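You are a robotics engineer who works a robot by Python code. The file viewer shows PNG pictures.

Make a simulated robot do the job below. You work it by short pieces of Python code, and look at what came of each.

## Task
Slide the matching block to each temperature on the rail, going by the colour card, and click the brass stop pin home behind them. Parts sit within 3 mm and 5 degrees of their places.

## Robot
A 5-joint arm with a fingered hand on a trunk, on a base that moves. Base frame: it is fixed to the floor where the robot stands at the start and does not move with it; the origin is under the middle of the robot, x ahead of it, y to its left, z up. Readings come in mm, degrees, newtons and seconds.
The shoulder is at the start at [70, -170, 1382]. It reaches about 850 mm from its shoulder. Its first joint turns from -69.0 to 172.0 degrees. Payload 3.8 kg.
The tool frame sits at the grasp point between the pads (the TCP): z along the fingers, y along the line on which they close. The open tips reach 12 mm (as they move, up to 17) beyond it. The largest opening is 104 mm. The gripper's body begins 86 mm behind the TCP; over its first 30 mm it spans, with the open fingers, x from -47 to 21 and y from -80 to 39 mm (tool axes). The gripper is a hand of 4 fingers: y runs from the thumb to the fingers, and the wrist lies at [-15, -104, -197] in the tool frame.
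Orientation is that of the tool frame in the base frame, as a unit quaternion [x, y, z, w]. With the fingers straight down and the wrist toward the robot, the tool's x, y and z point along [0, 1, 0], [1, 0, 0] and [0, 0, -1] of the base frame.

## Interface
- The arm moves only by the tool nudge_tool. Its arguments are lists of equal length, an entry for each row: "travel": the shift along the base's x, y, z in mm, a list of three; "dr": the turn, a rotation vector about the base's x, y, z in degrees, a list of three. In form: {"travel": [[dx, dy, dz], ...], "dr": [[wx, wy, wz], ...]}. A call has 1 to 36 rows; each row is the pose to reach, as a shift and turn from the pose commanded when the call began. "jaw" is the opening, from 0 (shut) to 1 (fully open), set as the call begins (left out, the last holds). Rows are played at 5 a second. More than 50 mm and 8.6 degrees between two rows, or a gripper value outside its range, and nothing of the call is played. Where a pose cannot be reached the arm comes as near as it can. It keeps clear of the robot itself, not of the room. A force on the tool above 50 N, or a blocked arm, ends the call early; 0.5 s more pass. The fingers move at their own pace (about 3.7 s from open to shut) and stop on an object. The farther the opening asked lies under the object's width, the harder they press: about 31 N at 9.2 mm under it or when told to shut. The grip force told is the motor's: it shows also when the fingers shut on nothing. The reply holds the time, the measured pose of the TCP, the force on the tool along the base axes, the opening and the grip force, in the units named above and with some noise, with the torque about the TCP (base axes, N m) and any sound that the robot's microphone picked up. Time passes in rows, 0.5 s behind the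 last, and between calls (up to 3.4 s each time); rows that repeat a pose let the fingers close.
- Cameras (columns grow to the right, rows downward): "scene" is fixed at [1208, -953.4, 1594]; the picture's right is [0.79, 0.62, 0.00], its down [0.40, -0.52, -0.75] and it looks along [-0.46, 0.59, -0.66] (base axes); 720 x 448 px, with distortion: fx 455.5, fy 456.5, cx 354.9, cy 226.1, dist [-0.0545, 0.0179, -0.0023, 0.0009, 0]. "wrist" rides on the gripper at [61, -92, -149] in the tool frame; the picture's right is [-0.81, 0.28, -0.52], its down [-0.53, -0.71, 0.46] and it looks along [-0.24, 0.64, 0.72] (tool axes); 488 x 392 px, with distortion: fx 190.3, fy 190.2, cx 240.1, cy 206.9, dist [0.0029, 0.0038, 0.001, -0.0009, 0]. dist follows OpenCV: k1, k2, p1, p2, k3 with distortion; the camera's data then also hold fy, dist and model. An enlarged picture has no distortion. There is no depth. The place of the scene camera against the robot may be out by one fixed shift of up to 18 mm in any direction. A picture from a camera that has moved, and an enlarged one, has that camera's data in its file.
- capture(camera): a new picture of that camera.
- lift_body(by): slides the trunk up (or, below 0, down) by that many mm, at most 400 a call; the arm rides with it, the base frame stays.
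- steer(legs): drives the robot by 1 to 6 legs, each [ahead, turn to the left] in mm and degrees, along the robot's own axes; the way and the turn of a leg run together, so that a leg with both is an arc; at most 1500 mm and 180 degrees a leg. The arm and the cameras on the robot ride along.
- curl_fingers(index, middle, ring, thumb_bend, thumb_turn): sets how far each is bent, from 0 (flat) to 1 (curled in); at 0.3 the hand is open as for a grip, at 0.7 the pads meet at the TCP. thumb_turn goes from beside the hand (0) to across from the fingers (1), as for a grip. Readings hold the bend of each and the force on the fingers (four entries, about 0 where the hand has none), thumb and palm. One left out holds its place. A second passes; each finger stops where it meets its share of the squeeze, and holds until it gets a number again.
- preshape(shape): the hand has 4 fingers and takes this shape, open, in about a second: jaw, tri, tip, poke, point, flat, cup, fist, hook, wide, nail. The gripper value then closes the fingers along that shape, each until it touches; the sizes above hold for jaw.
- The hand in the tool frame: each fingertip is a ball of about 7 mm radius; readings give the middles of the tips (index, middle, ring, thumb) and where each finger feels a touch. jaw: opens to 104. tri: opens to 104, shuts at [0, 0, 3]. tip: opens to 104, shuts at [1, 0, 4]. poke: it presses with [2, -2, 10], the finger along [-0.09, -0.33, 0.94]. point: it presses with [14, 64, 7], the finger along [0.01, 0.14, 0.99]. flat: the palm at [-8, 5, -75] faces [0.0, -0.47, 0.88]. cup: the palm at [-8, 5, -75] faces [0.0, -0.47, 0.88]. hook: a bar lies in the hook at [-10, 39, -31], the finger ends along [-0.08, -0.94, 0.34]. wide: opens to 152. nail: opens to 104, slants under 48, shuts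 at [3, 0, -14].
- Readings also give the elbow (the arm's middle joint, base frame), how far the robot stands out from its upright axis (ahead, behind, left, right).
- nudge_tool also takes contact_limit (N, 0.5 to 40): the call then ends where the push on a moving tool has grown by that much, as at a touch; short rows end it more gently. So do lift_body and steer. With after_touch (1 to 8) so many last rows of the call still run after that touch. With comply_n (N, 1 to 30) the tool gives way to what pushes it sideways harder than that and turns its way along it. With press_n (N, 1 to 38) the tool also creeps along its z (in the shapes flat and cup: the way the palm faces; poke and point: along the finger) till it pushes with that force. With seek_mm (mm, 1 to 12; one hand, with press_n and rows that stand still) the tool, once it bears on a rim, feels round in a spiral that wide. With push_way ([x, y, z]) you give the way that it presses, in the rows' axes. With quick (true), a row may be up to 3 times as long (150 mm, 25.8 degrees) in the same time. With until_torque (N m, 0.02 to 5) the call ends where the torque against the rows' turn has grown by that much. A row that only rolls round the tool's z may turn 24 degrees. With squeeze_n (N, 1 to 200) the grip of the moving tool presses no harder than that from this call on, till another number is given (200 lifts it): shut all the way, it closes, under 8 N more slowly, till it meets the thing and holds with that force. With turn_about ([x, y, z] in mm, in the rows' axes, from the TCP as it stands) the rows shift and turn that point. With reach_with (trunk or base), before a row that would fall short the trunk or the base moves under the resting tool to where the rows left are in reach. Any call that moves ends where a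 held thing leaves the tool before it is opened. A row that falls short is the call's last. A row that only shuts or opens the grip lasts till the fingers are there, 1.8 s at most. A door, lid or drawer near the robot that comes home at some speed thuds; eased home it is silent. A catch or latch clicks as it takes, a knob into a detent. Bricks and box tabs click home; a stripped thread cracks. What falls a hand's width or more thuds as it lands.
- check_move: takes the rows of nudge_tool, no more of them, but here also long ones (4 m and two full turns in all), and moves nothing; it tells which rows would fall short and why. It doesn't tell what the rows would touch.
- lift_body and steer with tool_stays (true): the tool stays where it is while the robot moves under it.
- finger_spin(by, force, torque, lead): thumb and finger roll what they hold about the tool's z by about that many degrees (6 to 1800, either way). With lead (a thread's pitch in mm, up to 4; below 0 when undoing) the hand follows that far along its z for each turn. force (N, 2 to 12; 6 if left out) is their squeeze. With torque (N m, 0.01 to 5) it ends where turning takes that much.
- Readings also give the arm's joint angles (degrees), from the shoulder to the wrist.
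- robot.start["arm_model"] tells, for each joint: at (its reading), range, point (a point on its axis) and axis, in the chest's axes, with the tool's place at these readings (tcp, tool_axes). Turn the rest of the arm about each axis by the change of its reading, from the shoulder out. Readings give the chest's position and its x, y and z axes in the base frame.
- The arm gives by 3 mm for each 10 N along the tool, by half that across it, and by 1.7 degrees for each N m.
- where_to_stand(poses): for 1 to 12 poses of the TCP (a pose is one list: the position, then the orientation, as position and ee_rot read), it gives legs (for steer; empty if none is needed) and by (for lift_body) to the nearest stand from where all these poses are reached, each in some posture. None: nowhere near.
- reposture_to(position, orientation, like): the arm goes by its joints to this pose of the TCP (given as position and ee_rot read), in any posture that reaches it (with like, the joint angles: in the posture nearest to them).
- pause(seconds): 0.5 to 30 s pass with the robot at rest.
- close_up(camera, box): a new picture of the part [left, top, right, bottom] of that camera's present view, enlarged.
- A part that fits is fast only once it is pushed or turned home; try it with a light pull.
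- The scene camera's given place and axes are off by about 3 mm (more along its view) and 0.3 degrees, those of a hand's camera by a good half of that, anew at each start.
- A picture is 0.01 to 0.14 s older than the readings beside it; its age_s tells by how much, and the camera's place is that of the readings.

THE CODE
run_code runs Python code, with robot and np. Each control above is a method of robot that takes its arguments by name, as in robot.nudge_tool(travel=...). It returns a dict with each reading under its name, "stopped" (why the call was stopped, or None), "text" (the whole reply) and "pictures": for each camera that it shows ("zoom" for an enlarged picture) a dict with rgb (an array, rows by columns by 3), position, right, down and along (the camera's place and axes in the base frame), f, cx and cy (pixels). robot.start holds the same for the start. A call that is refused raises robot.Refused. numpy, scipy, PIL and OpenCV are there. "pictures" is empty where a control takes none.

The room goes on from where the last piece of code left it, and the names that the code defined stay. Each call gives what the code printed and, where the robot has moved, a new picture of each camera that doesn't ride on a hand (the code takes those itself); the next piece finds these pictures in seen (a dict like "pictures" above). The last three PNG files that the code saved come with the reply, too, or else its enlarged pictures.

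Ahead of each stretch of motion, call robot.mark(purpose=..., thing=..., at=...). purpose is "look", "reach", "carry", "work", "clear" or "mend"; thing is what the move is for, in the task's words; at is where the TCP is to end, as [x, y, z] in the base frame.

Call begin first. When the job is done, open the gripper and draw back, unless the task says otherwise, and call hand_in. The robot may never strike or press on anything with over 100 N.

Request:
begin()

```text
The code runs in /workdir/runs/start0.
time: 0.0
position: [422.6, -264.5, 1054.2]
ee_rot: [0.707, 0.707, 0.0, 0.0]
force: [0.0, 0.3, 0.3]
torque: [0.0, -0.02, -0.02]
finger_gap: 103.7
gripper_force: 0.1
shape: jaw
bend: [0.3, 0.3, 0.3, 0.3, 0.97]
finger forces: [0.1, 0.0, 0.1, 0.1, 0.0, 0.0]
fingertips: [[6.7, 58.9, 3.0], [-10.7, 58.9, 3.7], [-28.0, 59.0, 0.2], [-0.8, -59.6, 2.7]]
joint angles: [-53.0, 137.6, 0.0, 134.3, 0.0, -44.3, 137.6]
elbow: [290.8, -399.3, 1509.6]
trunk travel left (down, up): [-834.0, 106.0]
robot x, y, heading: [4.4, 1.3, 0.0]
stands out: [499.0, 272.0, 309.0, 477.0]
chest position: [0.4, -1.0, 1381.7]
chest axes: [[1.0, 0.0, -0.0001], [0.0, 1.0, 0.0002], [0.0001, -0.0002, 1.0]]
at 0 s; pictures: scene
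```

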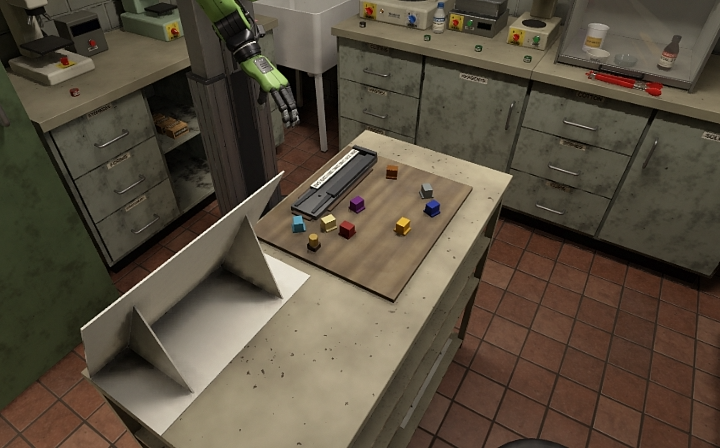

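```python
print(robot.start.keys())
print(robot.start['arm_model'])
from PIL import Image
def save(p,name,scale=1):
    im=Image.fromarray(p['rgb'])
    if scale!=1: im=im.resize((int(im.width*scale),int(im.height*scale)),Image.LANCZOS)
    im.save(name)
z1=robot.close_up(camera='scene',box=[270,130,480,270])
print(z1['text'])
save(z1['pictures']['zoom'],'z1.png')
z2=robot.close_up(camera='scene',box=[280,140,400,225])
save(z2['pictures']['zoom'],'z2.png')
w=robot.capture(camera='wrist')
print(w['text'])
save(w['pictures']['wrist'],'w.png',2)
print({k:(v if k!='rgb' else v.shape) for k,v in z1['pictures']['zoom'].items()})
print({k:(v if k!='rgb' else v.shape) for k,v in w['pictures']['wrist'].items()})
```

```text
dict_keys(['stopped', 'text', 'time', 'position', 'ee_rot', 'force', 'torque', 'finger_gap', 'gripper_force', 'shape', 'bend', 'finger forces', 'fingertips', 'joint angles', 'elbow', 'trunk travel left (down, up)', 'robot x, y, heading', 'stands out', 'chest position', 'chest axes', 'pictures', 'arm_model'])
{'at': [-53.0, 137.57, 0.0, 134.33, 0.0, -44.31, 137.57], 'range': [[-66.0, 170.0], [-23.0, 147.0], [0.0, 0.0], [2.0, 144.0], [0.0, 0.0], [-115.0, 115.0], [-172.0, 172.0]], 'point': [[69.9, -100.1, 0.1], [69.9, -169.3, 0.1], [130.0, -238.0, 45.4], [287.9, -398.3, 127.3], [314.5, -369.9, 40.2], [318.2, -279.1, -129.8], [351.3, -279.1, -173.7]], 'axis': [[0.0, -1.0, 0.0002], [-0.6019, 0.0002, 0.7986], [0.0, 0.0, 0.0], [0.5388, 0.7381, 0.406], [0.0, 0.0, 0.0], [0.5388, 0.7381, 0.406], [0.6018, 0.0, -0.7987]], 'slides': [False, False, False, False, False, False, False], 'tcp': [422.6, -264.1, -327.0], 'tool_axes': [[0.0, 1.0, 0.0], [1.0, 0.0, 0.0], [0.0, 0.0, -1.0]]}
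3.21 times; it has an f, cx and cy of its own
taken
{'position': array([1208. , -953.4, 1594. ]), 'right': array([0.7882, 0.6154, 0.    ]), 'down': array([ 0.4047, -0.5184, -0.7533]), 'along': array([-0.4636,  0.5938, -0.6577]), 'f': 1461.1, 'cx': 295.1, 'cy': 308.5, 'age_s': 0.071, 'rgb': (450, 720, 3)}
{'position': array([ 331.9, -202. , 1203.6]), 'right': array([ 0.2752, -0.8099,  0.5181]), 'down': array([-0.7128, -0.5334, -0.4554]), 'along': array([ 0.6451, -0.2439, -0.7241]), 'f': 190.3, 'cx': 240.1, 'cy': 206.9, 'fy': 190.2, 'dist': array([ 0.0029,  0.0038,  0.001 , -0.0009,  0.    ]), 'model': 'radial', 'age_s': 0.055, 'rgb': (392, 488, 3)}
at 0 s; pictures: z1.png, z2.png, w.png
```

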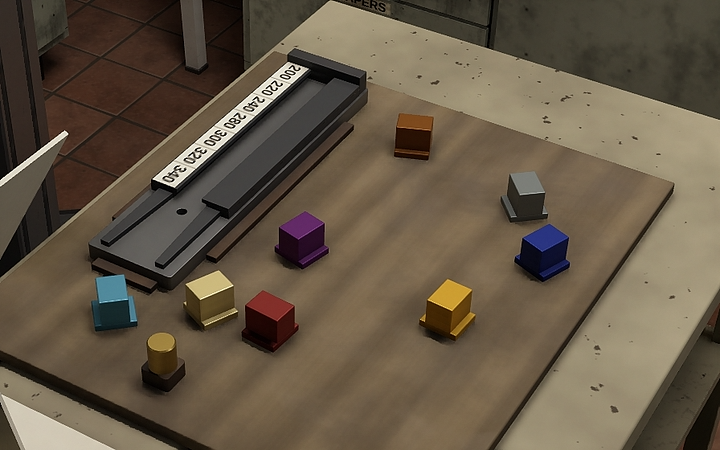

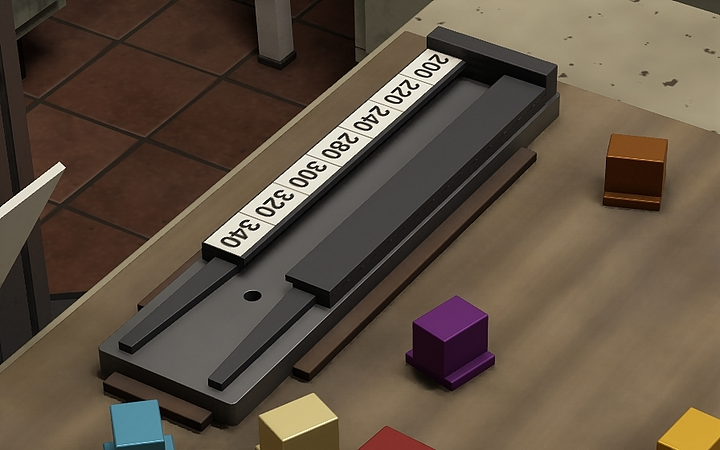

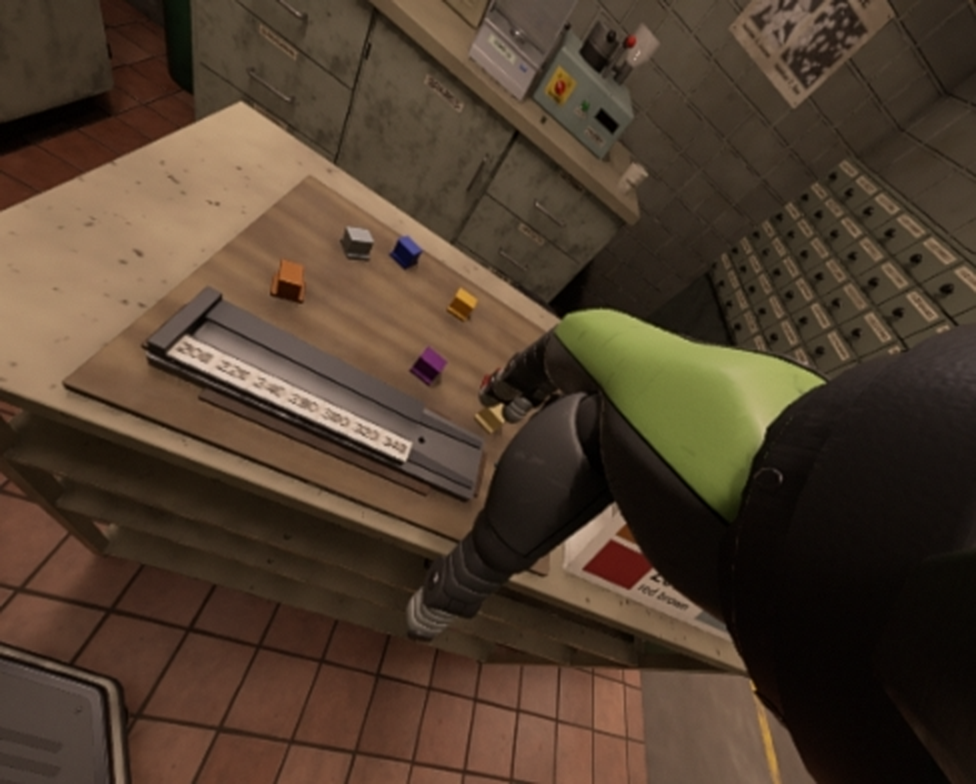

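```python
import cv2
from scipy.spatial.transform import Rotation as Rot
def ray(p,u,v):
    fx=p['f']; fy=p.get('fy',fx)
    K=np.array([[fx,0,p['cx']],[0,fy,p['cy']],[0,0,1]])
    d=np.array(p.get('dist',np.zeros(5)),float)
    q=cv2.undistortPoints(np.array([[[u,v]]],float),K,d)[0,0]
    r=np.array(p['right'])*q[0]+np.array(p['down'])*q[1]+np.array(p['along'])
    return np.array(p['position'],float),r/np.linalg.norm(r)
def onz(p,u,v,z):
    o,r=ray(p,u,v); return o+r*(z-o[2])/r[2]
def proj(p,X):
    X=np.atleast_2d(np.array(X,float))-np.array(p['position'])
    M=np.array([p['right'],p['down'],p['along']])
    c=X@M.T
    fx=p['f']; fy=p.get('fy',fx)
    K=np.array([[fx,0,p['cx']],[0,fy,p['cy']],[0,0,1]])
    d=np.array(p.get('dist',np.zeros(5)),float)
    uv,_=cv2.projectPoints(c.reshape(-1,1,3),np.zeros(3),np.zeros(3),K,d)
    return uv.reshape(-1,2)
def tri(obs):
    A=np.zeros((3,3));b=np.zeros(3);rs=[]
    for p,u,v in obs:
        o,r=ray(p,u,v);M=np.eye(3)-np.outer(r,r);A+=M;b+=M@o;rs.append((o,M))
    X=np.linalg.solve(A,b)
    return X,[round(float(np.linalg.norm(M@(X-o))),2) for o,M in rs]
def zoom(cam,box,name=None):
    r=robot.close_up(camera=cam,box=[int(x) for x in box]); p=r['pictures']['zoom']
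    if name: save(p,name)
    return p
Z1=z1['pictures']['zoom'];Z2=z2['pictures']['zoom'];W0=w['pictures']['wrist'];S0=robot.start['pictures']['scene']
wa=zoom('wrist',[160,160,280,260],'wa.png')
wb=zoom('wrist',[60,110,180,210],'wb.png')
wc=zoom('wrist',[270,235,390,335],'wc.png')
print(wa['rgb'].shape,wa['f'])
```

```text
(392, 488, 3) 745.0
at 0 s; pictures: wa.png, wb.png, wc.png
```

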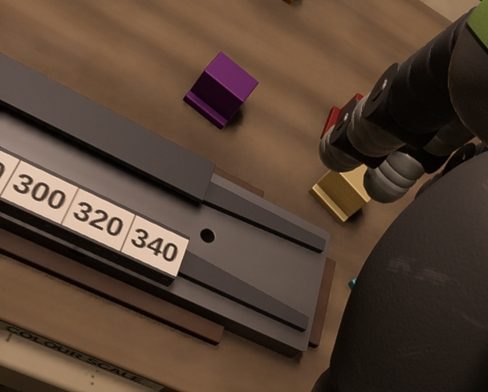

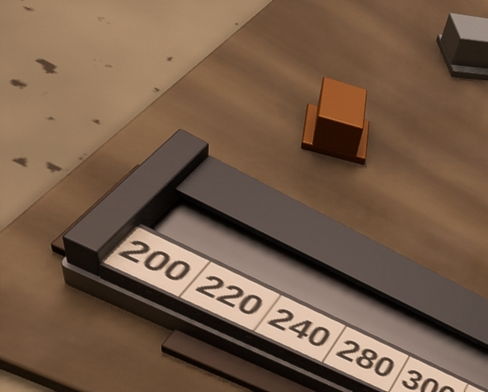

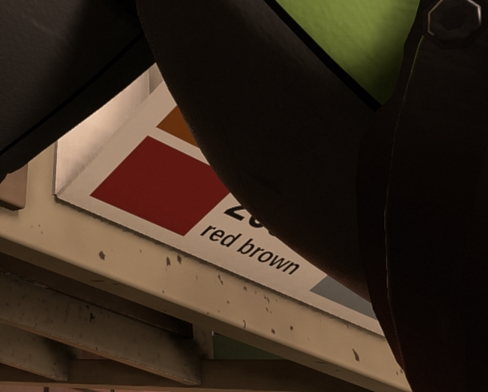

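```python
np.set_printoptions(precision=1,suppress=True)
print('hole',tri([(Z2,252.5,295.5),(wa,207.5,235.5)]))
print('label corner 340 -x',tri([(Z2,204,243),(wa,175,277)]))
print('label corner 340 +x',tri([(Z2,241,257),(wa,189,240)]))
print('label corner 200 -x',tri([(Z2,426,50),(wb,104,263)]))
print('label corner 200 +x',tri([(Z2,461,59),(wb,139,227)]))
print('end stop top +x+y',tri([(Z2,557,63),(wb,181,129)]))
print('end stop top -x+y',tri([(Z2,439,26),(wb,63,234)]))
print('purple top',tri([(Z2,456,295),(wa,221,52)]), tri([(Z2,456,295),(wa,202,73)]))
print('board corner +x+y',tri([(Z1,673,183),(W0,155,87.5)]))
print('board corner -x+y',tri([(Z2,411,32),(W0,31.5,190.5)]))
print('table corner +x+y',tri([(S0,513,176),(W0,121,51)]))
print('card corner',onz(wc,55,198,880))
for n,(u,v) in dict(a=(310,276),b=(162,435),c=(83,373),d=(257,235)).items(): print(n,onz(S0,u,v,880))
zoom('scene',[60,150,330,448],'c.png');
```

```text
hole (array([ 552.1, -263.7,  871.7]), [0.44, 0.44])
label corner 340 -x (array([ 514.4, -256.5,  882.6]), [0.32, 0.32])
label corner 340 +x (array([ 536.8, -254.1,  882.6]), [0.5, 0.5])
label corner 200 -x (array([491.7, -51.2, 884.3]), [2.5, 2.5])
label corner 200 +x (array([513.5, -48.2, 885. ]), [2.92, 2.92])
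end stop top +x+y (array([563.7, -28.3, 891.2]), [3.45, 3.45])
end stop top -x+y (array([490. , -37.4, 892.2]), [2.63, 2.63])
purple top (array([ 648.7, -220.9,  893.4]), [2.37, 2.37]) (array([ 639.8, -215.2,  883. ]), [1.87, 1.87])
board corner +x+y (array([841.1,  36.6, 854.4]), [2.86, 2.86])
board corner -x+y (array([447.1, -10.1, 858.7]), [3.62, 3.62])
table corner +x+y (array([903.3, 175. , 841.1]), [3.02, 3.02])
card corner [ 498.8 -461.9  880. ]
a [ 728.5 -494.1  880. ]
b [ 773.3 -894.1  880. ]
c [ 568.6 -917.9  880. ]
d [ 543.8 -474.7  880. ]
at 0 s; pictures: c.png
```

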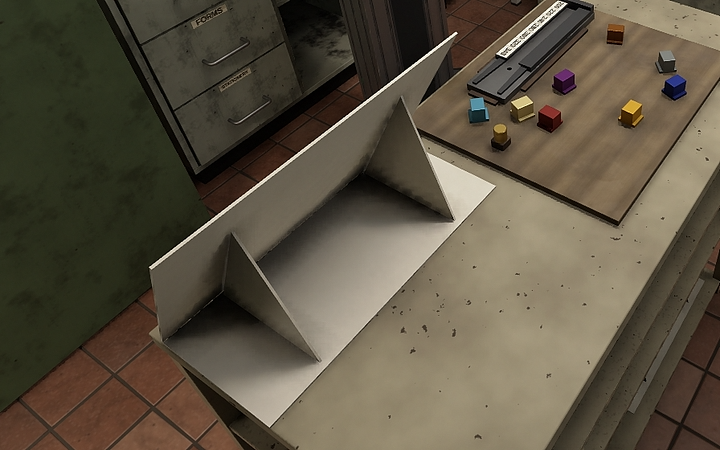

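```python
za=zoom('scene',[284,205,364,255],'za.png')
zb=zoom('scene',[286,180,366,230],'zb.png')
zc=zoom('scene',[370,178,466,238],'zc.png')
print(za['f'],zb['f'],zc['f'])
```

```text
4088.2 4092.5 3406.2
at 0 s; pictures: za.png, zb.png, zc.png
```

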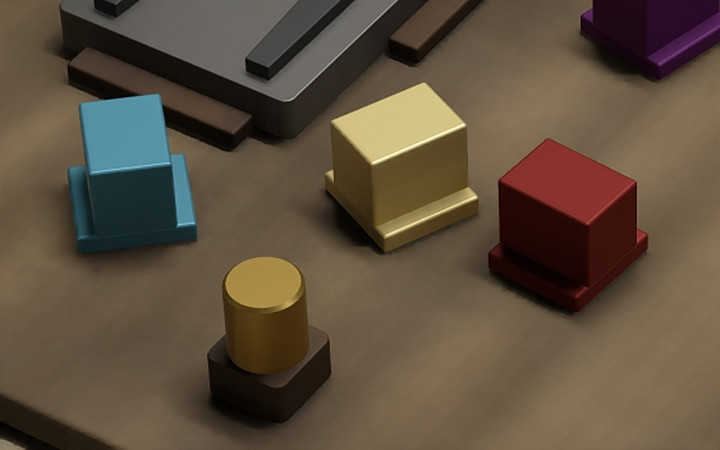

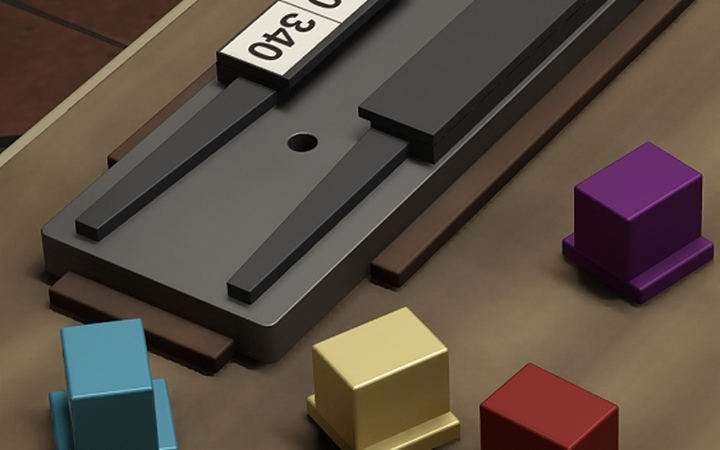

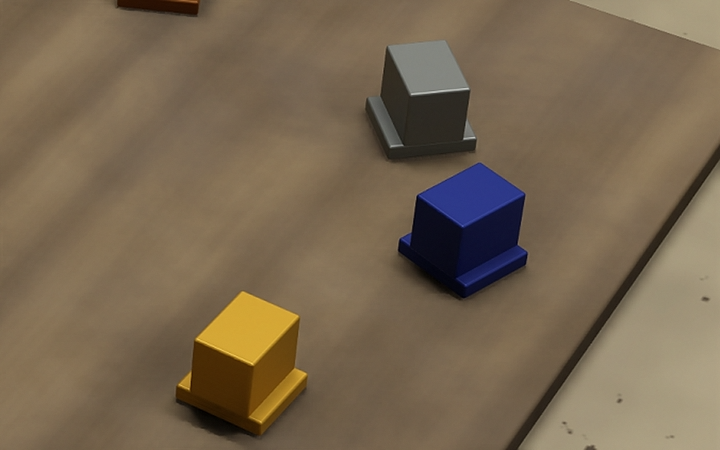

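```python
from scipy.optimize import least_squares
ZB=857.
def blockpt(c,yaw,loc):
    # loc: (along length, across, z); yaw = direction of length axis
    a=np.radians(yaw); e=np.array([np.cos(a),np.sin(a),0]); n=np.array([np.sin(a),-np.cos(a),0])
    return np.array([c[0],c[1],c[2]])+loc[0]*e+loc[1]*n+np.array([0,0,loc[2]])
# kinds: t top, f flange top, b flange bottom; signs (along, across)
data={'pale':(za,[('t',-1,-1,331,123),('t',1,-1,424,82),('t',1,1,467,123),('t',-1,1,372,164),('b',-1,1,386,251),('f',-1,1,386,236),('b',1,1,479,211),('f',1,1,479,196),('f',-1,-1,325,176)],70),
'lblue':(za,[('t',1,-1,79,101),('t',1,1,160,94),('t',-1,1,172,163),('t',-1,-1,88,171),('b',-1,-1,80,251),('b',-1,1,197,240),('f',-1,-1,79,236),('f',-1,1,197,225)],135),
'red':(za,[('t',-1,-1,548,138),('t',1,-1,638,180),('t',1,1,589,224),('t',-1,1,498,180),('b',1,1,577,311),('b',1,-1,648,249),('b',-1,1,489,267)],0),
'purple':(zb,[('t',-1,-1,574,186),('t',1,-1,649,141),('t',1,1,703,174),('t',-1,1,628,220),('b',-1,1,641,304),('b',1,1,713,256),('b',-1,-1,562,253)],80),
'yellow':(zc,[('t',-1,-1,194,341),('t',1,-1,243,291),('t',1,1,300,316),('t',-1,1,253,366),('b',-1,1,260,436),('b',1,1,307,386),('b',-1,-1,176,399)],90),
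'blue':(zc,[('t',-1,-1,417,196),('t',1,-1,479,162),('t',1,1,525,193),('t',-1,1,464,227),('b',-1,1,465,298),('b',1,1,527,263),('b',-1,-1,398,251)],70),
'grey':(zc,[('t',-1,-1,409,95),('t',1,-1,386,45),('t',1,1,444,40),('t',-1,1,470,89),('b',-1,1,476,150),('b',-1,-1,390,158),('b',1,-1,365,108)],135)}
names=list(data)
def res(x):
    L,wb_,H,wf,tf=x[:5];r=[]
    for i,n in enumerate(names):
        p,pts,_=data[n];cx,cy,yaw=x[5+3*i:8+3*i]
        for k,a,b,u,v in pts:
            loc={'t':(a*L/2,b*wb_/2,H),'f':(a*L/2,b*wf/2,tf),'b':(a*L/2,b*wf/2,0)}[k]
            r+=list(proj(p,blockpt((cx,cy,ZB),yaw,loc))[0]-[u,v])
    return np.array(r)
x0=[30,22,28,32,5]
for n in names:
    p,pts,y=data[n];c=np.mean([onz(p,u,v,885) for k,a,b,u,v in pts if k=='t'],0);x0+=[c[0],c[1],y]
s=least_squares(res,x0);print(s.x[:5],np.std(s.fun))
for i,n in enumerate(names):print(n,s.x[5+3*i:8+3*i])
zd=zoom('scene',[335,138,415,188],'zd.png')
ze=zoom('scene',[245,70,341,130],'ze.png')
for n,(u,v) in dict(a=(310,276),b=(162,435),c=(88,375),d=(257,235)).items(): print(n,onz(S0,u,v,847))
print(onz(wc,55,198,847))
```

```text
[29.8 21.6 27.4 31.5  5.1] 0.7377089932899673
pale [ 640.3 -330.9   72.6]
lblue [ 585.1 -379.   138.1]
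red [ 691.  -321.4    1.5]
purple [ 650.  -230.3   82.8]
yellow [ 789.3 -229.5   92.7]
blue [ 810.3 -125.4   76.6]
grey [761.2 -72.3 138. ]
a [ 706.3 -472.8  847. ]
b [ 753.2 -891.4  847. ]
c [ 550.3 -912.4  847. ]
d [ 513.1 -452.5  847. ]
[ 515.8 -488.4  847. ]
at 0 s; pictures: zd.png, ze.png
```

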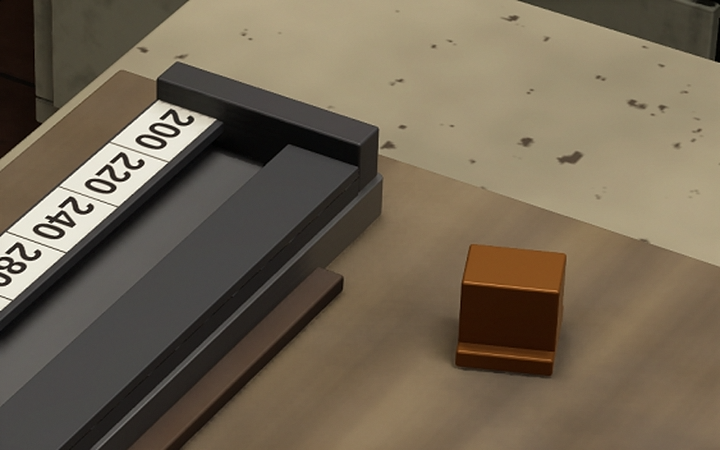

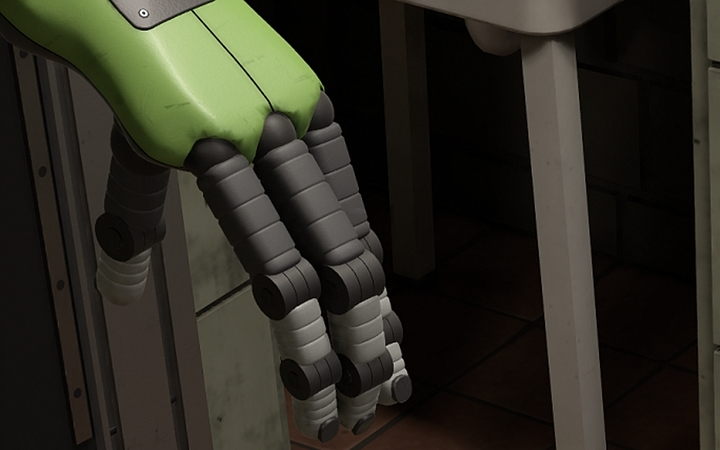

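```python
AM=robot.start['arm_model']
JI=[0,1,3,5,6]
def fk(q,chest=np.array([0.4,-1,1381.7]),CR=np.eye(3)):
    R=np.eye(3);t=np.zeros(3);pts=[]
    for k,j in enumerate(JI):
        a=np.array(AM['axis'][j]);a=a/np.linalg.norm(a);p=np.array(AM['point'][j])
        pts.append(CR@(R@p+t)+chest)
        Rj=Rot.from_rotvec(a*np.radians(q[k]-AM['at'][j])).as_matrix()
        t=t+R@(p-Rj@p);R=R@Rj
    return CR@(R@np.array(AM['tcp'])+t)+chest, CR@R@np.array(AM['tool_axes']).T,pts
R0=np.array([[0,1,0],[1,0,0],[0,0,-1.]]).T
def Rz(a): return Rot.from_euler('z',a,degrees=True).as_matrix()
lo=[AM['range'][j][0] for j in JI];hi=[AM['range'][j][1] for j in JI]
q0=np.array([AM['at'][j] for j in JI])
def ik(P,R,qi=None,base=(0.4,-1,0),n=12):
    CR=Rz(base[2]);sols=[]
    rng=np.random.default_rng(0)
    for it in range(n):
        x0=np.r_[q0 if qi is None else qi,0] if it==0 else np.r_[rng.uniform(lo,hi),rng.uniform(-400,100)]
        def r(x):
            p,Rr,_=fk(x[:5],np.array([base[0],base[1],1381.7+x[5]]),CR)
            return np.r_[p-P,np.degrees(Rot.from_matrix(Rr@R.T).as_rotvec())*4]
        s=least_squares(r,x0,bounds=(lo+[-834],hi+[106]))
        if not any(np.abs(s.x-o[1]).max()<1 for o in sols): sols.append((np.linalg.norm(s.fun),s.x))
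    sols.sort(key=lambda o:o[0]);return sols
for nme,P,yaw in [('entry',(557,-300,893),6),('end',(530,-60,893),6),('pale',(640,-331,879),-17),('yellow',(789,-229,879),3),('brown',(640,-50,879),-55),('purple',(650,-230,879),-7),('blue',(810,-125,879),-13),('lblue',(585,-379,879),48),('grey',(761,-72,879),48),('pin',(660,-400,890),0)]:
    s=ik(np.array(P),Rz(yaw)@R0)
    print(nme,[(round(c,1),x) for c,x in s if c<1] or s[0])
```

```text
entry [(np.float64(0.0), array([ -47.6,  146.9,  107.1,  -10.5,  142.2, -223.8]))]
end (np.float64(15.570386995576989), array([  9.3,  -8.3,  71.5, -43.9,  -8.4, 106. ]))
pale (np.float64(8.306532396459938), array([ 49. ,  12.5,   2. , -15. ,  10.8,  85.9]))
yellow (np.float64(17.942272313919954), array([  99.3,    5.5,    2. ,  -64. ,   -7.3, -415.2]))
brown (np.float64(134.6893151081584), array([ 52.7,  -3.7,   2. , -32.8,  51.3,  73.1]))
purple (np.float64(3.891028452907318), array([ 48.9,   5.3,   2. , -14. ,   4.5,  95.6]))
blue (np.float64(35.90737837008378), array([  88.2,   -1.3,    7.8,  -58.5,   11.7, -327.3]))
lblue (np.float64(24.423241072132583), array([ -31.8,  141.4,   73. ,   54. ,  106.1, -447.3]))
grey (np.float64(79.13942654416516), array([  64. ,   -9.6,   38.9,  -71.2,  -35.9, -211.6]))
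pin (np.float64(5.0214933511359074), array([ -51.7,  147. ,   71.7,   19.1,  147.1, -306.4]))
at 0 s; pictures: none, as the robot has not moved
```

```python
def onplane(p,u,v,P0,n):
    o,r=ray(p,u,v);n=np.array(n,float);return o+r*((np.array(P0)-o)@n)/(r@n)
cz=zoom('scene',[60,150,330,448])
ey=np.array([-np.sin(np.radians(6.3)),np.cos(np.radians(6.3)),0])
A_=onz(cz,495,186,848);B_=onz(cz,271,427,848);print(A_,B_)
print('card top L',onplane(cz,457,33,A_,ey),'top R',onplane(cz,151,267,B_,ey),'bottom R',onplane(cz,161,340,B_,ey))
print('board corner -x-y',onz(cz,415,128,857),'+x-y',onz(cz,620,221,857))
# table near edge from the wrist picture
for u,v in [(20,200),(100,230),(200,268),(330,320)]: print('edge',onz(W0,u,v,847))
# base outline at several heights
for h in (200,300,400): print('base',h,onz(W0,61,345,h),onz(W0,0,322,h),onz(W0,65,390,h))
# rail
for n,(u,v,z) in dict(hole=(302.5,142,871),cornerMM=(40,232,871),cornerPM=(270,328,871),gL_tip_in=(93,229,876),gL_tip_out=(76,223,876),gR_tip_in=(228,285,876),gR_tip_out=(250,292,876),gL_root_in=(275,92,876),gR_root_in=(372,128,876),lipR_in=(359,109,882),lipR_out=(434,135,882),lipL_in=(289,80,882),lipL_out=(217,53,882)).items(): print(n,onz(zb,u,v,z))
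for n,(u,v,z) in dict(lipR_in=(289,144,882),lipR_out=(360,166,882),lipL_in=(222,121,882)).items(): print(n,onz(zd,u,v,z))
print('brown',[onz(zd,u,v,884.4) for u,v in [(470,244),(567,253),(559,292),(461,283)]])
print('pin holder',[onz(za,u,v,857) for u,v in [(209,393),(282,424),(332,369)]])
for z in (885,890,895):print(onz(za,264.5,282,z))
```

```text
[ 706.6 -473.3  848. ] [ 754.1 -892.4  848. ]
card top L [ 668.4 -477.5 1111.8] top R [ 710.1 -897.2 1109.5] bottom R [ 560.8 -913.7  853.1]
board corner -x-y [ 523.1 -464.5  857. ] +x-y [ 897.3 -419.9  857. ]
edge [430.1  -9.7 847. ]
edge [ 442.  -114.2  847. ]
edge [ 462.6 -291.1  847. ]
edge [ 499.7 -649.9  847. ]
base 200 [ 253.6 -119.6  200. ] [261.2  68.5 200. ] [ 161.7 -212.5  200. ]
base 300 [ 261.4 -127.8  300. ] [268.3  41.5 300. ] [ 178.6 -211.4  300. ]
base 400 [ 269.2 -136.1  400. ] [275.3  14.6 400. ] [ 195.6 -210.4  400. ]
hole [ 551.6 -262.7  871. ]
cornerMM [ 520.7 -339.9  871. ]
cornerPM [ 600.2 -331.5  871. ]
gL_tip_in [ 536.3 -334.   876. ]
gL_tip_out [ 530.6 -335.   876. ]
gR_tip_in [ 582.9 -329.1  876. ]
gR_tip_out [ 589.8 -327.6  876. ]
gL_root_in [ 533.8 -254.2  876. ]
gR_root_in [ 567.6 -250.   876. ]
lipR_in [ 564.  -251.3  882. ]
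lipR_out [ 589.1 -247.5  882. ]
lipL_in [ 538.7 -253.2  882. ]
lipL_out [ 513.2 -256.2  882. ]
lipR_in [538.6 -38.2 882. ]
lipR_out [564.4 -34.7 882. ]
lipL_in [513.1 -40.5 882. ]
brown [array([619.9, -52.9, 884.4]), array([646.5, -38.5, 884.4]), array([656.6, -57.8, 884.4]), array([630.1, -72.3, 884.4])]
pin holder [array([ 650.3, -419.8,  857. ]), array([ 672.9, -416.7,  857. ]), array([ 669.5, -393.4,  857. ])]
[ 654.9 -400.9  885. ]
[ 658.8 -404.8  890. ]
[ 662.7 -408.7  895. ]
at 0 s; pictures: 014_zoom.png
```

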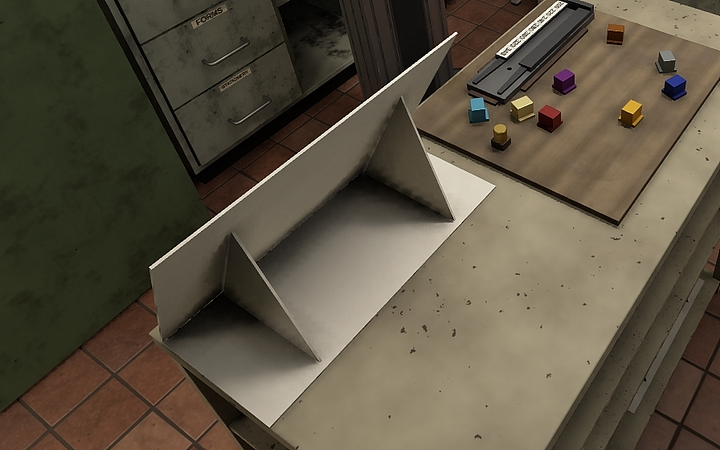

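```python
r=robot.check_move(travel=[[0,0,-10*i] for i in range(1,31)],dr=[[0,0,0]]*30);print(r)
r=robot.check_move(travel=[[10*i,0,0] for i in range(1,31)],dr=[[0,0,0]]*30);print(r['text'])
r=robot.check_move(travel=[[0,-10*i,0] for i in range(1,31)],dr=[[0,0,0]]*30);print(r['text'])
r=robot.check_move(travel=[[0,0,0]]*30,dr=[[0,0,-2*i] for i in range(1,31)]);print(r['text'])
def quat(R): return [float(x) for x in Rot.from_matrix(R).as_quat()]
TG=dict(entry=((557,-300,893),6.8),pale=((640,-331,879),-17.4),yellow=((789,-229,879),2.7),brown=((638,-55,879),-61.5),purple=((650,-230,879),-7.2),blue=((810,-125,879),-13.4),lblue=((585,-379,879),48),grey=((761,-72,879),48),pin=((660,-406,885),0))
for n,(P,y) in TG.items():
    print(n,robot.where_to_stand(poses=[list(P)+quat(Rz(y)@R0)])['text'])
print(robot.where_to_stand(poses=[list(P)+quat(Rz(y)@R0) for P,y in TG.values()])['text'])
```

```text
{'stopped': None, 'text': "would fall short: row 1, 2, 3, 4, 5, 6, 7, 8, 9, 10, 11, 12, 13, 14, 15, 16, 17, 18, 19, 20, 21, 22, 23, 24, 25, 26, 27, 28, 29, 30 (row 1: the arm can't take that pose from this posture; short by 8.0 mm and 0.0 degrees; the last pose is in reach with the trunk moved by -300.0 mm; with reach_with the robot looks for a place from which the rows are in reach)\nfingertips at the last pose, as now bent (base frame): [[481.0, -258.0, 752.0], [482.0, -275.0, 750.0], [482.0, -292.0, 754.0], [364.0, -264.0, 753.0]]", 'would fall short': "row 1, 2, 3, 4, 5, 6, 7, 8, 9, 10, 11, 12, 13, 14, 15, 16, 17, 18, 19, 20, 21, 22, 23, 24, 25, 26, 27, 28, 29, 30 (row 1: the arm can't take that pose from this posture; short by 8.0 mm and 0.0 degrees; the last pose is in reach with the trunk moved by -300.0 mm; with reach_with the robot looks for a place from which the rows are in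 reach)", 'fingertips at the last pose, as now bent (base frame)': [[481.0, -258.0, 752.0], [482.0, -275.0, 750.0], [482.0, -292.0, 754.0], [364.0, -264.0, 753.0]], 'pictures': {}}
would fall short: row 5, 6, 7, 8, 9, 10, 11, 12, 13, 14, 15, 16, 17, 18, 19, 20, 21, 22, 23, 24, 25, 26, 27, 28, 29, 30 (row 5: joint 2 at its end (1 is at the shoulder); short by 11.0 mm and 0.0 degrees; no clear posture reaches the last pose from here; it does with the base 300.0 mm ahead and 0.0 to the left; with reach_with the robot looks for a place from which the rows are in reach)
fingertips at the last pose, as now bent (base frame): [[781.0, -258.0, 1052.0], [782.0, -275.0, 1050.0], [782.0, -292.0, 1054.0], [664.0, -264.0, 1053.0]]
would fall short: row 2, 3, 4, 5, 6, 7, 8, 9, 10, 11, 12, 13, 14, 15, 16, 17, 18, 19, 20, 21, 22, 23, 24, 25, 26, 27, 28, 29, 30 (row 2: the arm can't take that pose from this posture; short by 11.0 mm and 0.0 degrees; no clear posture reaches the last pose from here; with reach_with the robot looks for a place from which the rows are in reach)
fingertips at the last pose, as now bent (base frame): [[481.0, -558.0, 1052.0], [482.0, -575.0, 1050.0], [482.0, -592.0, 1054.0], [364.0, -564.0, 1053.0]]
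would fall short: row 3, 4, 5, 6, 7, 8, 9, 10, 11, 12, 13, 14, 15, 16, 17, 18, 19, 20, 21, 22, 23, 24, 25, 26, 27, 28, 29, 30 (row 3: the arm can't take that pose from this posture; short by 3.0 mm and 2.0 degrees; no clear posture reaches the last pose from here; with reach_with the robot looks for a place from which the rows are in reach)
fingertips at the last pose, as now bent (base frame): [[457.0, -312.0, 1052.0], [443.0, -321.0, 1050.0], [428.0, -329.0, 1054.0], [393.0, -213.0, 1053.0]]
entry legs: [[0.0, -71.6], [237.2, 0.0], [0.0, 86.6]]
by: 0.0
pale legs: [[0.0, -45.0], [106.1, 0.0], [0.0, 45.0]]
by: 0.0
yellow legs: [[0.0, -56.3], [270.4, 0.0], [0.0, 86.3]]
by: 0.0
brown legs: [[0.0, -90.0], [-150.0, 0.0], [0.0, 120.0]]
by: -100.0
purple legs: [[0.0, 45.0], [106.1, 0.0], [0.0, -30.0]]
by: -100.0
blue legs: [[0.0, -26.6], [167.7, 0.0], [0.0, 56.6]]
by: -100.0
lblue legs: None
by: None
grey legs: [[0.0, 56.3], [270.4, 0.0], [0.0, -26.3]]
by: -100.0
pin legs: [[0.0, -63.4], [335.4, 0.0], [0.0, 78.4]]
by: 0.0
legs: None
by: None
at 0 s; pictures: scene
```

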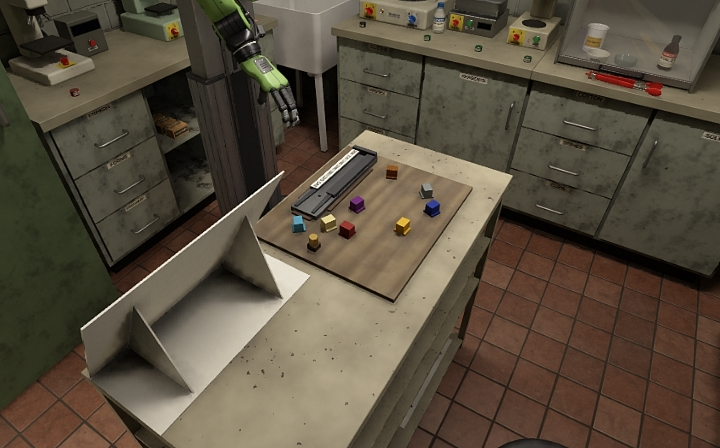

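```python
P_=np.array(AM['point']);A__=np.array(AM['axis'])
Sh=P_[1];El=P_[3];Wr=P_[5]
n4=A__[3]/np.linalg.norm(A__[3]);a0=-A__[1]/np.linalg.norm(A__[1]);u0=np.cross(a0,n4)
print('E-S',[(El-Sh)@v for v in (u0,a0,n4)],'W-E',[(Wr-El)@v for v in (u0,a0,n4)],'7-W',[(P_[6]-Wr)@v for v in (u0,a0,n4)])
print('wrist in tool',R0.T@(Wr-np.array(AM['tcp'])), R0.T@A__[6])
L1=abs((El-Sh)@u0);L2=np.hypot((Wr-El)@u0,(Wr-El)@a0);print(L1,L2,np.degrees(np.arctan2((Wr-El)@a0,(Wr-El)@u0)),u0)
```

```text
E-S [np.float64(339.5056477429488), np.float64(29.677403214536625), np.float64(0.07670256766140393)] W-E [np.float64(-176.81080291428873), np.float64(223.5286924862916), np.float64(-0.075442525480821)] 7-W [np.float64(0.0001471425702698379), np.float64(54.980176191378334), np.float64(0.01088036422630686)]
wrist in tool [ -15.  -104.4 -197.2] [0.  0.6 0.8]
339.5056477429488 285.0037480311909 128.34393495093937 [ 0.6 -0.7  0.4]
at 0 s; pictures: none, as the robot has not moved
```

```python
WT=R0.T@(Wr-np.array(AM['tcp']));HT=R0.T@A__[6];HT/=np.linalg.norm(HT)
TS=np.arange(-800,107,4.)
def wrap(a): return (a+180)%360-180
def solve(P,R,base,margin=2):
    """all (trunk,q) for a pose from a stand"""
    CR=Rz(base[2]);Rc=CR.T@R
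    W=CR.T@(np.array(P)+R@WT-np.array([base[0],base[1],1381.7]));h=Rc@HT
    def ev(ts,sa,su):
        d=(W-Sh)[None,:]-np.outer(ts,[0,0,1])
        n=np.cross(d,h);n/=np.linalg.norm(n,axis=1)[:,None]
        a=np.cross(n,[0,1,0]);a/=np.linalg.norm(a,axis=1)[:,None]+1e-12;a*=sa
        n=n*su;u=np.cross(a,n)
        du=(d*u).sum(1)-339.5;da=(d*a).sum(1)-29.68
        return np.hypot(du,da)-285.0,a,u,n,du,da
    out=[]
    for sa in(1,-1):
        for su in(1,-1):
            f=ev(TS,sa,su)[0]
            for i in np.nonzero(f[:-1]*f[1:]<0)[0]:
                t=TS[i]+4*f[i]/(f[i]-f[i+1])
                g,a,u,n,du,da=[x[0] for x in ev(np.array([t]),sa,su)]
                if abs(g)>1: continue
                q1=np.arctan2(a[2],a[0]);dn=np.array([np.sin(q1),0,-np.cos(q1)])
                q2=np.arctan2(-u[1],u@dn);q4=np.degrees(np.arctan2(da,du))+5.986
                q6=wrap(np.degrees(np.arctan2(h@a,h@u))-q4+0.02)
                xt=Rc[:,0];yt=np.cross(h,xt)
                q7=np.degrees(np.arctan2(n@yt,-(n@xt)))
                q=np.array([np.degrees(q1),np.degrees(q2),q4,q6,q7])
                if np.all(q>=np.array(lo)+margin) and np.all(q<=np.array(hi)-margin): out.append((t,q,(f[i+1]-f[i])/4))
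    return out
print(solve([422.6,-264.5,1054.2],R0,(0.4,-1,0)))
print(solve((557,-300,893),Rz(6)@R0,(0.4,-1,0),0))
ex=np.array([ey[1],-ey[0],0])
import time;t0=time.time()
best=[]
for hd in range(-20,111,10):
    for along in range(-400,351,50):
        for fw in (0,50,100):
            b=ex*fw+ey*along;base=(b[0],b[1],hd)
            if not solve(TG['entry'][0],Rz(6.8)@R0,base): continue
            ok=[n for n,(P,y) in TG.items() if solve(P,Rz(y)@R0,base) or (n=='brown' and solve(P,Rz(y+180)@R0,base))]
            best.append((len(ok),hd,along,fw,[n for n in TG if n not in ok]))
best.sort(key=lambda x:-x[0]);print(time.time()-t0)
for b in best[:40]:print(b)
```

```text
[(np.float64(-0.6540689017444645), array([-53. , 137.7, 134.5, -44.4, 137.7]), np.float64(0.9028190818659567))]
[(np.float64(-223.68833697733947), array([-47.6, 146.9, 107.1, -10.5, 142.2]), np.float64(0.7656843027488662))]
1.5492579936981201
(9, 20, 150, 100, [])
(9, 30, 150, 50, [])
(9, 40, 100, 50, [])
(8, 20, 100, 100, ['blue'])
(8, 20, 200, 100, ['lblue'])
(8, 30, 50, 100, ['blue'])
(8, 30, 100, 50, ['pale'])
(8, 30, 100, 100, ['blue'])
(8, 30, 150, 100, ['blue'])
(8, 30, 200, 100, ['lblue'])
(8, 40, 100, 0, ['pale'])
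(8, 40, 150, 50, ['lblue'])
(7, 20, 250, 100, ['lblue', 'pin'])
(7, 30, 0, 50, ['pale', 'purple'])
(7, 30, 0, 100, ['yellow', 'purple'])
(7, 30, 50, 50, ['pale', 'purple'])
(7, 30, 200, 50, ['lblue', 'pin'])
(7, 30, 250, 100, ['lblue', 'pin'])
(7, 40, -50, 0, ['pale', 'purple'])
(7, 40, 0, 0, ['pale', 'purple'])
(7, 40, 50, 0, ['pale', 'purple'])
(7, 50, -350, 50, ['brown', 'blue'])
(7, 50, 100, 0, ['brown', 'lblue'])
(7, 60, -350, 50, ['yellow', 'brown'])
(7, 60, -300, 0, ['pale', 'yellow'])
(6, 0, 150, 100, ['yellow', 'brown', 'grey'])
(6, 10, -100, 50, ['brown', 'blue', 'grey'])
(6, 10, 100, 100, ['pale', 'brown', 'grey'])
(6, 10, 150, 100, ['pale', 'brown', 'grey'])
(6, 10, 200, 100, ['brown', 'lblue', 'grey'])
(6, 20, 50, 100, ['pale', 'brown', 'purple'])
(6, 20, 150, 50, ['pale', 'brown', 'grey'])
(6, 30, 50, 0, ['pale', 'brown', 'purple'])
(6, 40, -150, 0, ['pale', 'brown', 'purple'])
(6, 40, -100, 0, ['pale', 'brown', 'purple'])
(6, 40, 150, 0, ['yellow', 'lblue', 'pin'])
(6, 40, 200, 50, ['brown', 'lblue', 'pin'])
(6, 40, 200, 100, ['brown', 'lblue', 'pin'])
(6, 40, 250, 100, ['brown', 'lblue', 'pin'])
(6, 50, -400, 50, ['brown', 'purple', 'blue'])
at 0 s; pictures: none, as the robot has not moved
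```

```python
def stand(hd,along,fw):
    b=ex*fw+ey*along;return (b[0],b[1],hd)
for st in [(20,150,100),(30,150,50),(40,100,50),(30,0,50),(50,-350,50)]:
    base=stand(*st);print('---',st,np.array(base))
    for n,(P,y) in TG.items():
        for yy in ([y,y+180] if n=='brown' else [y]):
            print(n,yy,[(round(t),q,round(s,2)) for t,q,s in solve(P,Rz(yy)@R0,base)].__repr__().replace('np.float64','').replace('array',''))
```

```text
--- (20, 150, 100) [ 82.9 160.1  20. ]
entry 6.8 [(2, ([-52. ,  77.5,  78.3,   3.6,  88. ]), (0.78))]
pale -17.4 [(-71, ([-62.4,  98.2,  76.3,  -7.9, 130.3]), (0.84))]
yellow 2.7 [(-594, ([114.7,  43.5,  23. , -97.9, -28.5]), (-0.57)), (-197, ([-60.7, 121.4,  63.3,  14.6, 136. ]), (0.63))]
brown -61.5 []
brown 118.5 [(-555, ([-27.2, 141.6,  56.4, 107. ,  66.6]), (-0.51)), (-228, ([-54.9, 131.8,  76.6,  66.4,  45.4]), (0.46))]
purple -7.2 [(-76, ([-60.1, 103.4,  90.5, -16.9, 126.2]), (0.89))]
blue -13.4 [(-567, ([  92.2,   35.1,   55.2, -110. ,   -2.1]), (-0.78))]
lblue 48 [(-160, ([-55.6,  92.7,  41.4,  65.1,  69.8]), (0.45))]
grey 48 [(-609, ([-32.5, 144. ,  37.2,  81.6, 124.5]), (-0.39)), (-303, ([-42.9, 128.4,  75.9,  35.3, 107.3]), (0.38))]
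pin 0 [(-551, ([ 119.1,   62.9,   27.4, -104. ,  -46. ]), (-0.53)), (-139, ([-55.9,  95.9,  50.9,  27.2, 112.3]), (0.55))]
--- (30, 150, 50) [ 33.2 154.6  30. ]
entry 6.8 [(20, ([-50.5,  71.3,  65.4,  10.1,  89.6]), (0.73))]
pale -17.4 [(-66, ([-63.6,  91.3,  64.6,  -0.9, 132.4]), (0.76))]
yellow 2.7 [(-524, ([112.2,  55. ,  18.5, -88.8, -31. ]), (-0.42)), (-206, ([-63.3, 113.2,  48.1,  24.4, 136.6]), (0.49))]
brown -61.5 [(-56, ([  4.8,  37.1,  94.4, -99.1,  88.3]), (0.73))]
brown 118.5 [(-201, ([-60.6, 122.2,  62.8,  72.4,  43.6]), (0.49))]
purple -7.2 [(-60, ([-61.1,  95.2,  79. , -10.4, 126.8]), (0.84))]
blue -13.4 [(-537, ([  92.7,   46. ,   46.3, -101.1,   -3.2]), (-0.68))]
lblue 48 [(-410, ([ 127.4,   80.7,   11.1, -111.9,  -95.1]), (-0.17)), (-215, ([-54.6,  88.6,  20.5,  80.2,  74.1]), (0.22))]
grey 48 [(-581, ([-43.3, 135.3,  13.5,  91.8, 121.8]), (-0.43)), (-259, ([-48.6, 118.1,  62.7,  39.5, 104.1]), (0.43))]
pin 0 [(-474, ([118. ,  74.3,  22.2, -94. , -48.8]), (-0.37)), (-164, ([-57.1,  90.6,  34.3,  38.2, 115.4]), (0.39))]
--- (40, 100, 50) [ 38.7 104.9  40. ]
entry 6.8 [(96, ([-43.6,  55. ,  55.6,  10.7,  80.2]), (0.69))]
pale -17.4 [(-12, ([-59.9,  76.7,  65.5,  -6.8, 125.8]), (0.74))]
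yellow 2.7 [(-561, ([ 109.1,   62.4,   36.9, -102.6,  -28.8]), (-0.63)), (-131, ([-63.4, 100.8,  54.9,  13.3, 133. ]), (0.64))]
brown -61.5 [(28, ([ -3. ,  36.3,  85. , -89.4, 101. ]), (0.98))]
brown 118.5 []
purple -7.2 [(-12, ([-58.2,  80.5,  79.7, -16.3, 120.2]), (0.79))]
blue -13.4 [(-558, ([  91.1,   54.6,   55.5, -109.1,   -1.5]), (-0.77))]
lblue 48 [(-101, ([-54.7,  73.7,  26.6,  68.4,  67.2]), (0.44))]
grey 48 [(-634, ([ 131.1,   47.7,   14.3, -110.8,  -53.9]), (-0.55)), (-160, ([-52. , 104.8,  67.4,  27.6,  98.5]), (0.61))]
pin 0 [(-511, ([ 116.4,   81.6,   41.4, -108.3,  -47.1]), (-0.58)), (-72, ([-53.9,  75.8,  37. ,  29.5, 108.4]), (0.52))]
--- (30, 0, 50) [49.7  5.5 30. ]
entry 6.8 [(22, ([-50.5,  71. ,  95.9, -20.4,  89.3]), (0.7))]
pale -17.4 []
yellow 2.7 [(-616, ([ 104.7,   41.2,   45.5, -110.7,  -16.1]), (-0.79))]
brown -61.5 []
brown 118.5 [(-426, ([-30.6, 138.5,  78.5,  76.7,  71.5]), (-0.11)), (-353, ([-37.3, 136.1,  82.3,  67.9,  66.3]), (0.11))]
purple -7.2 []
blue -13.4 [(-499, ([  77.2,   34.4,   69.8, -112.9,   12. ]), (-0.72)), (56, ([ 42.6,  25.1,  15.5, -28.1,  31.2]), (0.64))]
lblue 48 [(-43, ([-55.7,  82.9,  66.1,  34.7,  68.2]), (0.76))]
grey 48 [(-290, ([-44.3, 132.7,  82. ,  22.7, 119.1]), (0.48))]
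pin 0 [(-53, ([-56.6,  89.2,  72.5,  -0. , 113.9]), (0.77))]
--- (50, -350, 50) [  88.1 -342.4   50. ]
entry 6.8 [(-62, ([-24.8,  37.3, 132.9, -85.6,  66.1]), (2.66))]
pale -17.4 [(-35, ([-14.9,  38. , 113.7, -88.2,  81. ]), (1.41))]
yellow 2.7 [(50, ([ 17.9,  26.5,  59.1, -50.9,  44.9]), (1.44))]
brown -61.5 []
brown 118.5 []
purple -7.2 [(-169, ([   8.6,   31.1,  122.7, -111. ,   58.1]), (0.6))]
blue -13.4 []
lblue 48 [(-13, ([-52.6,  70.9, 112.1, -23.3,  72.5]), (0.7))]
grey 48 [(-682, ([123.1,  17.2,  12.4, -98.3, -15.5]), (-0.61))]
pin 0 [(103, ([-22.4,  37.9,  86. , -44.5,  70.9]), (-6.67))]
at 0 s; pictures: none, as the robot has not moved
```

```python
def Rt(yaw,ty=0,tx=0): return Rz(yaw)@R0@Rot.from_euler('YX',[ty,tx],degrees=True).as_matrix()
def main(P,R,base,margin=3):
    s=[x for x in solve(P,R,base,margin) if x[1][0]<40 and x[2]>0.25]
    return s[0] if s else None
def fmt(s): return None if s is None else (round(float(s[0])),s[1].round().astype(int).tolist(),round(float(s[2]),2))
t0=time.time();res_=[]
for hd in range(20,56,5):
    for along in range(0,201,25):
        for fw in (40,70,100):
            base=stand(hd,along,fw);row={};cost=0
            for n,(P,y) in TG.items():
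                if n=='entry':continue
                for ty in (0,5,-5,10,-10,15,-15):
                    e=main(TG['entry'][0],Rt(6.8,ty),base)
                    s=e and main(P,Rt(y,ty),base)
                    if s: row[n]=(ty,round(s[0]-e[0]));cost+=abs(ty)+abs(s[0]-e[0])/50;break
                else: row[n]=None;cost+=100
            res_.append((round(cost,1),hd,along,fw,row))
res_.sort(key=lambda x:x[0]);print(time.time()-t0)
for r in res_[:25]:print(r)
```

```text
7.108031272888184
(np.float64(39.8), 35, 150, 100, {'pale': (0, -94), 'yellow': (0, -211), 'brown': (0, -51), 'purple': (0, -84), 'blue': (15, -167), 'lblue': (0, -230), 'grey': (0, -226), 'pin': (0, -179)})
(np.float64(40.0), 30, 150, 100, {'pale': (0, -90), 'yellow': (0, -206), 'brown': (0, -90), 'purple': (0, -87), 'blue': (15, -174), 'lblue': (0, -199), 'grey': (0, -239), 'pin': (0, -163)})
(np.float64(40.6), 25, 175, 100, {'pale': (0, -82), 'yellow': (0, -207), 'brown': (0, -90), 'purple': (0, -76), 'blue': (15, -171), 'lblue': (0, -224), 'grey': (0, -252), 'pin': (0, -175)})
(np.float64(40.6), 35, 125, 100, {'pale': (0, -98), 'yellow': (0, -213), 'brown': (0, -98), 'purple': (0, -98), 'blue': (15, -180), 'lblue': (0, -194), 'grey': (0, -239), 'pin': (0, -160)})
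(np.float64(40.7), 30, 125, 100, {'pale': (0, -92), 'yellow': (0, -204), 'brown': (0, -146), 'purple': (0, -98), 'blue': (15, -184), 'lblue': (0, -168), 'grey': (0, -249), 'pin': (0, -145)})
(np.float64(40.7), 35, 125, 70, {'pale': (0, -98), 'yellow': (0, -216), 'brown': (0, -78), 'purple': (0, -96), 'blue': (15, -184), 'lblue': (0, -197), 'grey': (0, -248), 'pin': (0, -165)})
(np.float64(40.8), 30, 150, 70, {'pale': (0, -88), 'yellow': (0, -215), 'brown': (0, -79), 'purple': (0, -83), 'blue': (15, -180), 'lblue': (0, -214), 'grey': (0, -258), 'pin': (0, -173)})
(np.float64(40.9), 40, 125, 70, {'pale': (0, -103), 'yellow': (0, -224), 'brown': (0, -40), 'purple': (0, -95), 'blue': (15, -179), 'lblue': (0, -231), 'grey': (0, -238), 'pin': (0, -184)})
(np.float64(41.0), 30, 125, 70, {'pale': (0, -88), 'yellow': (0, -208), 'brown': (0, -138), 'purple': (0, -91), 'blue': (15, -186), 'lblue': (0, -172), 'grey': (0, -265), 'pin': (0, -150)})
(np.float64(41.3), 35, 100, 70, {'pale': (0, -101), 'yellow': (0, -214), 'brown': (0, -129), 'purple': (0, -108), 'blue': (15, -192), 'lblue': (0, -168), 'grey': (0, -258), 'pin': (0, -148)})
(np.float64(41.7), 25, 125, 100, {'pale': (0, -83), 'yellow': (0, -196), 'brown': (10, -160), 'purple': (0, -92), 'blue': (-10, 6), 'lblue': (0, -148), 'grey': (0, -269), 'pin': (0, -132)})
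(np.float64(44.1), 30, 175, 100, {'pale': (0, -88), 'yellow': (0, -208), 'brown': (0, -41), 'purple': (0, -76), 'blue': (15, -163), 'lblue': (-5, -211), 'grey': (0, -229), 'pin': (0, -189)})
(np.float64(44.8), 35, 150, 70, {'pale': (0, -95), 'yellow': (0, -220), 'brown': (0, -32), 'purple': (0, -85), 'blue': (15, -173), 'lblue': (-5, -207), 'grey': (0, -239), 'pin': (0, -190)})
(np.float64(45.1), 25, 150, 100, {'pale': (0, -82), 'yellow': (0, -201), 'brown': (5, -120), 'purple': (0, -85), 'blue': (15, -179), 'lblue': (0, -177), 'grey': (0, -260), 'pin': (0, -150)})
(np.float64(45.2), 40, 150, 70, {'pale': (0, -99), 'yellow': (0, -224), 'brown': (0, 2), 'purple': (0, -80), 'blue': (15, -164), 'lblue': (-5, -250), 'grey': (0, -226), 'pin': (0, -214)})
(np.float64(46.7), 20, 175, 100, {'pale': (0, -75), 'yellow': (0, -208), 'brown': (5, -130), 'purple': (0, -73), 'blue': (15, -180), 'lblue': (0, -206), 'grey': (0, -297), 'pin': (0, -166)})
(np.float64(47.3), 20, 150, 100, {'pale': (0, -73), 'yellow': (0, -199), 'brown': (15, -128), 'purple': (0, -79), 'blue': (-10, 26), 'lblue': (0, -163), 'grey': (0, -305), 'pin': (0, -142)})
(np.float64(47.3), 30, 100, 70, {'pale': (0, -88), 'yellow': (5, -213), 'brown': (10, -149), 'purple': (0, -98), 'blue': (-10, -18), 'lblue': (0, -145), 'grey': (0, -272), 'pin': (0, -132)})
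(np.float64(49.3), 35, 100, 40, {'pale': (5, -85), 'yellow': (5, -229), 'brown': (0, -116), 'purple': (0, -98), 'blue': (-15, -91), 'lblue': (0, -171), 'grey': (0, -272), 'pin': (0, -152)})
(np.float64(49.4), 25, 200, 100, {'pale': (0, -82), 'yellow': (0, -215), 'brown': (0, -35), 'purple': (0, -67), 'blue': (15, -161), 'lblue': (-10, -196), 'grey': (0, -245), 'pin': (0, -216)})
(np.float64(49.7), 30, 175, 70, {'pale': (0, -88), 'yellow': (0, -224), 'brown': (0, -28), 'purple': (0, -74), 'blue': (15, -171), 'lblue': (-10, -187), 'grey': (0, -252), 'pin': (0, -210)})
(np.float64(50.1), 30, 125, 40, {'pale': (5, -79), 'yellow': (5, -239), 'brown': (0, -143), 'purple': (0, -82), 'blue': (-15, -70), 'lblue': (0, -185), 'grey': (0, -295), 'pin': (0, -160)})
(np.float64(50.9), 30, 100, 100, {'pale': (0, -95), 'yellow': (0, -203), 'brown': (10, -162), 'purple': (0, -109), 'blue': (15, -191), 'lblue': (0, -146), 'grey': (0, -259), 'pin': (0, -131)})
(np.float64(50.9), 40, 125, 40, {'pale': (0, -103), 'yellow': (5, -239), 'brown': (0, -19), 'purple': (0, -94), 'blue': (15, -185), 'lblue': (-5, -208), 'grey': (0, -251), 'pin': (0, -195)})
(np.float64(51.2), 20, 200, 100, {'pale': (0, -76), 'yellow': (0, -220), 'brown': (0, -103), 'purple': (0, -66), 'blue': (15, -173), 'lblue': (-10, -176), 'grey': (0, -292), 'pin': (0, -205)})
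at 0 s; pictures: none, as the robot has not moved
```

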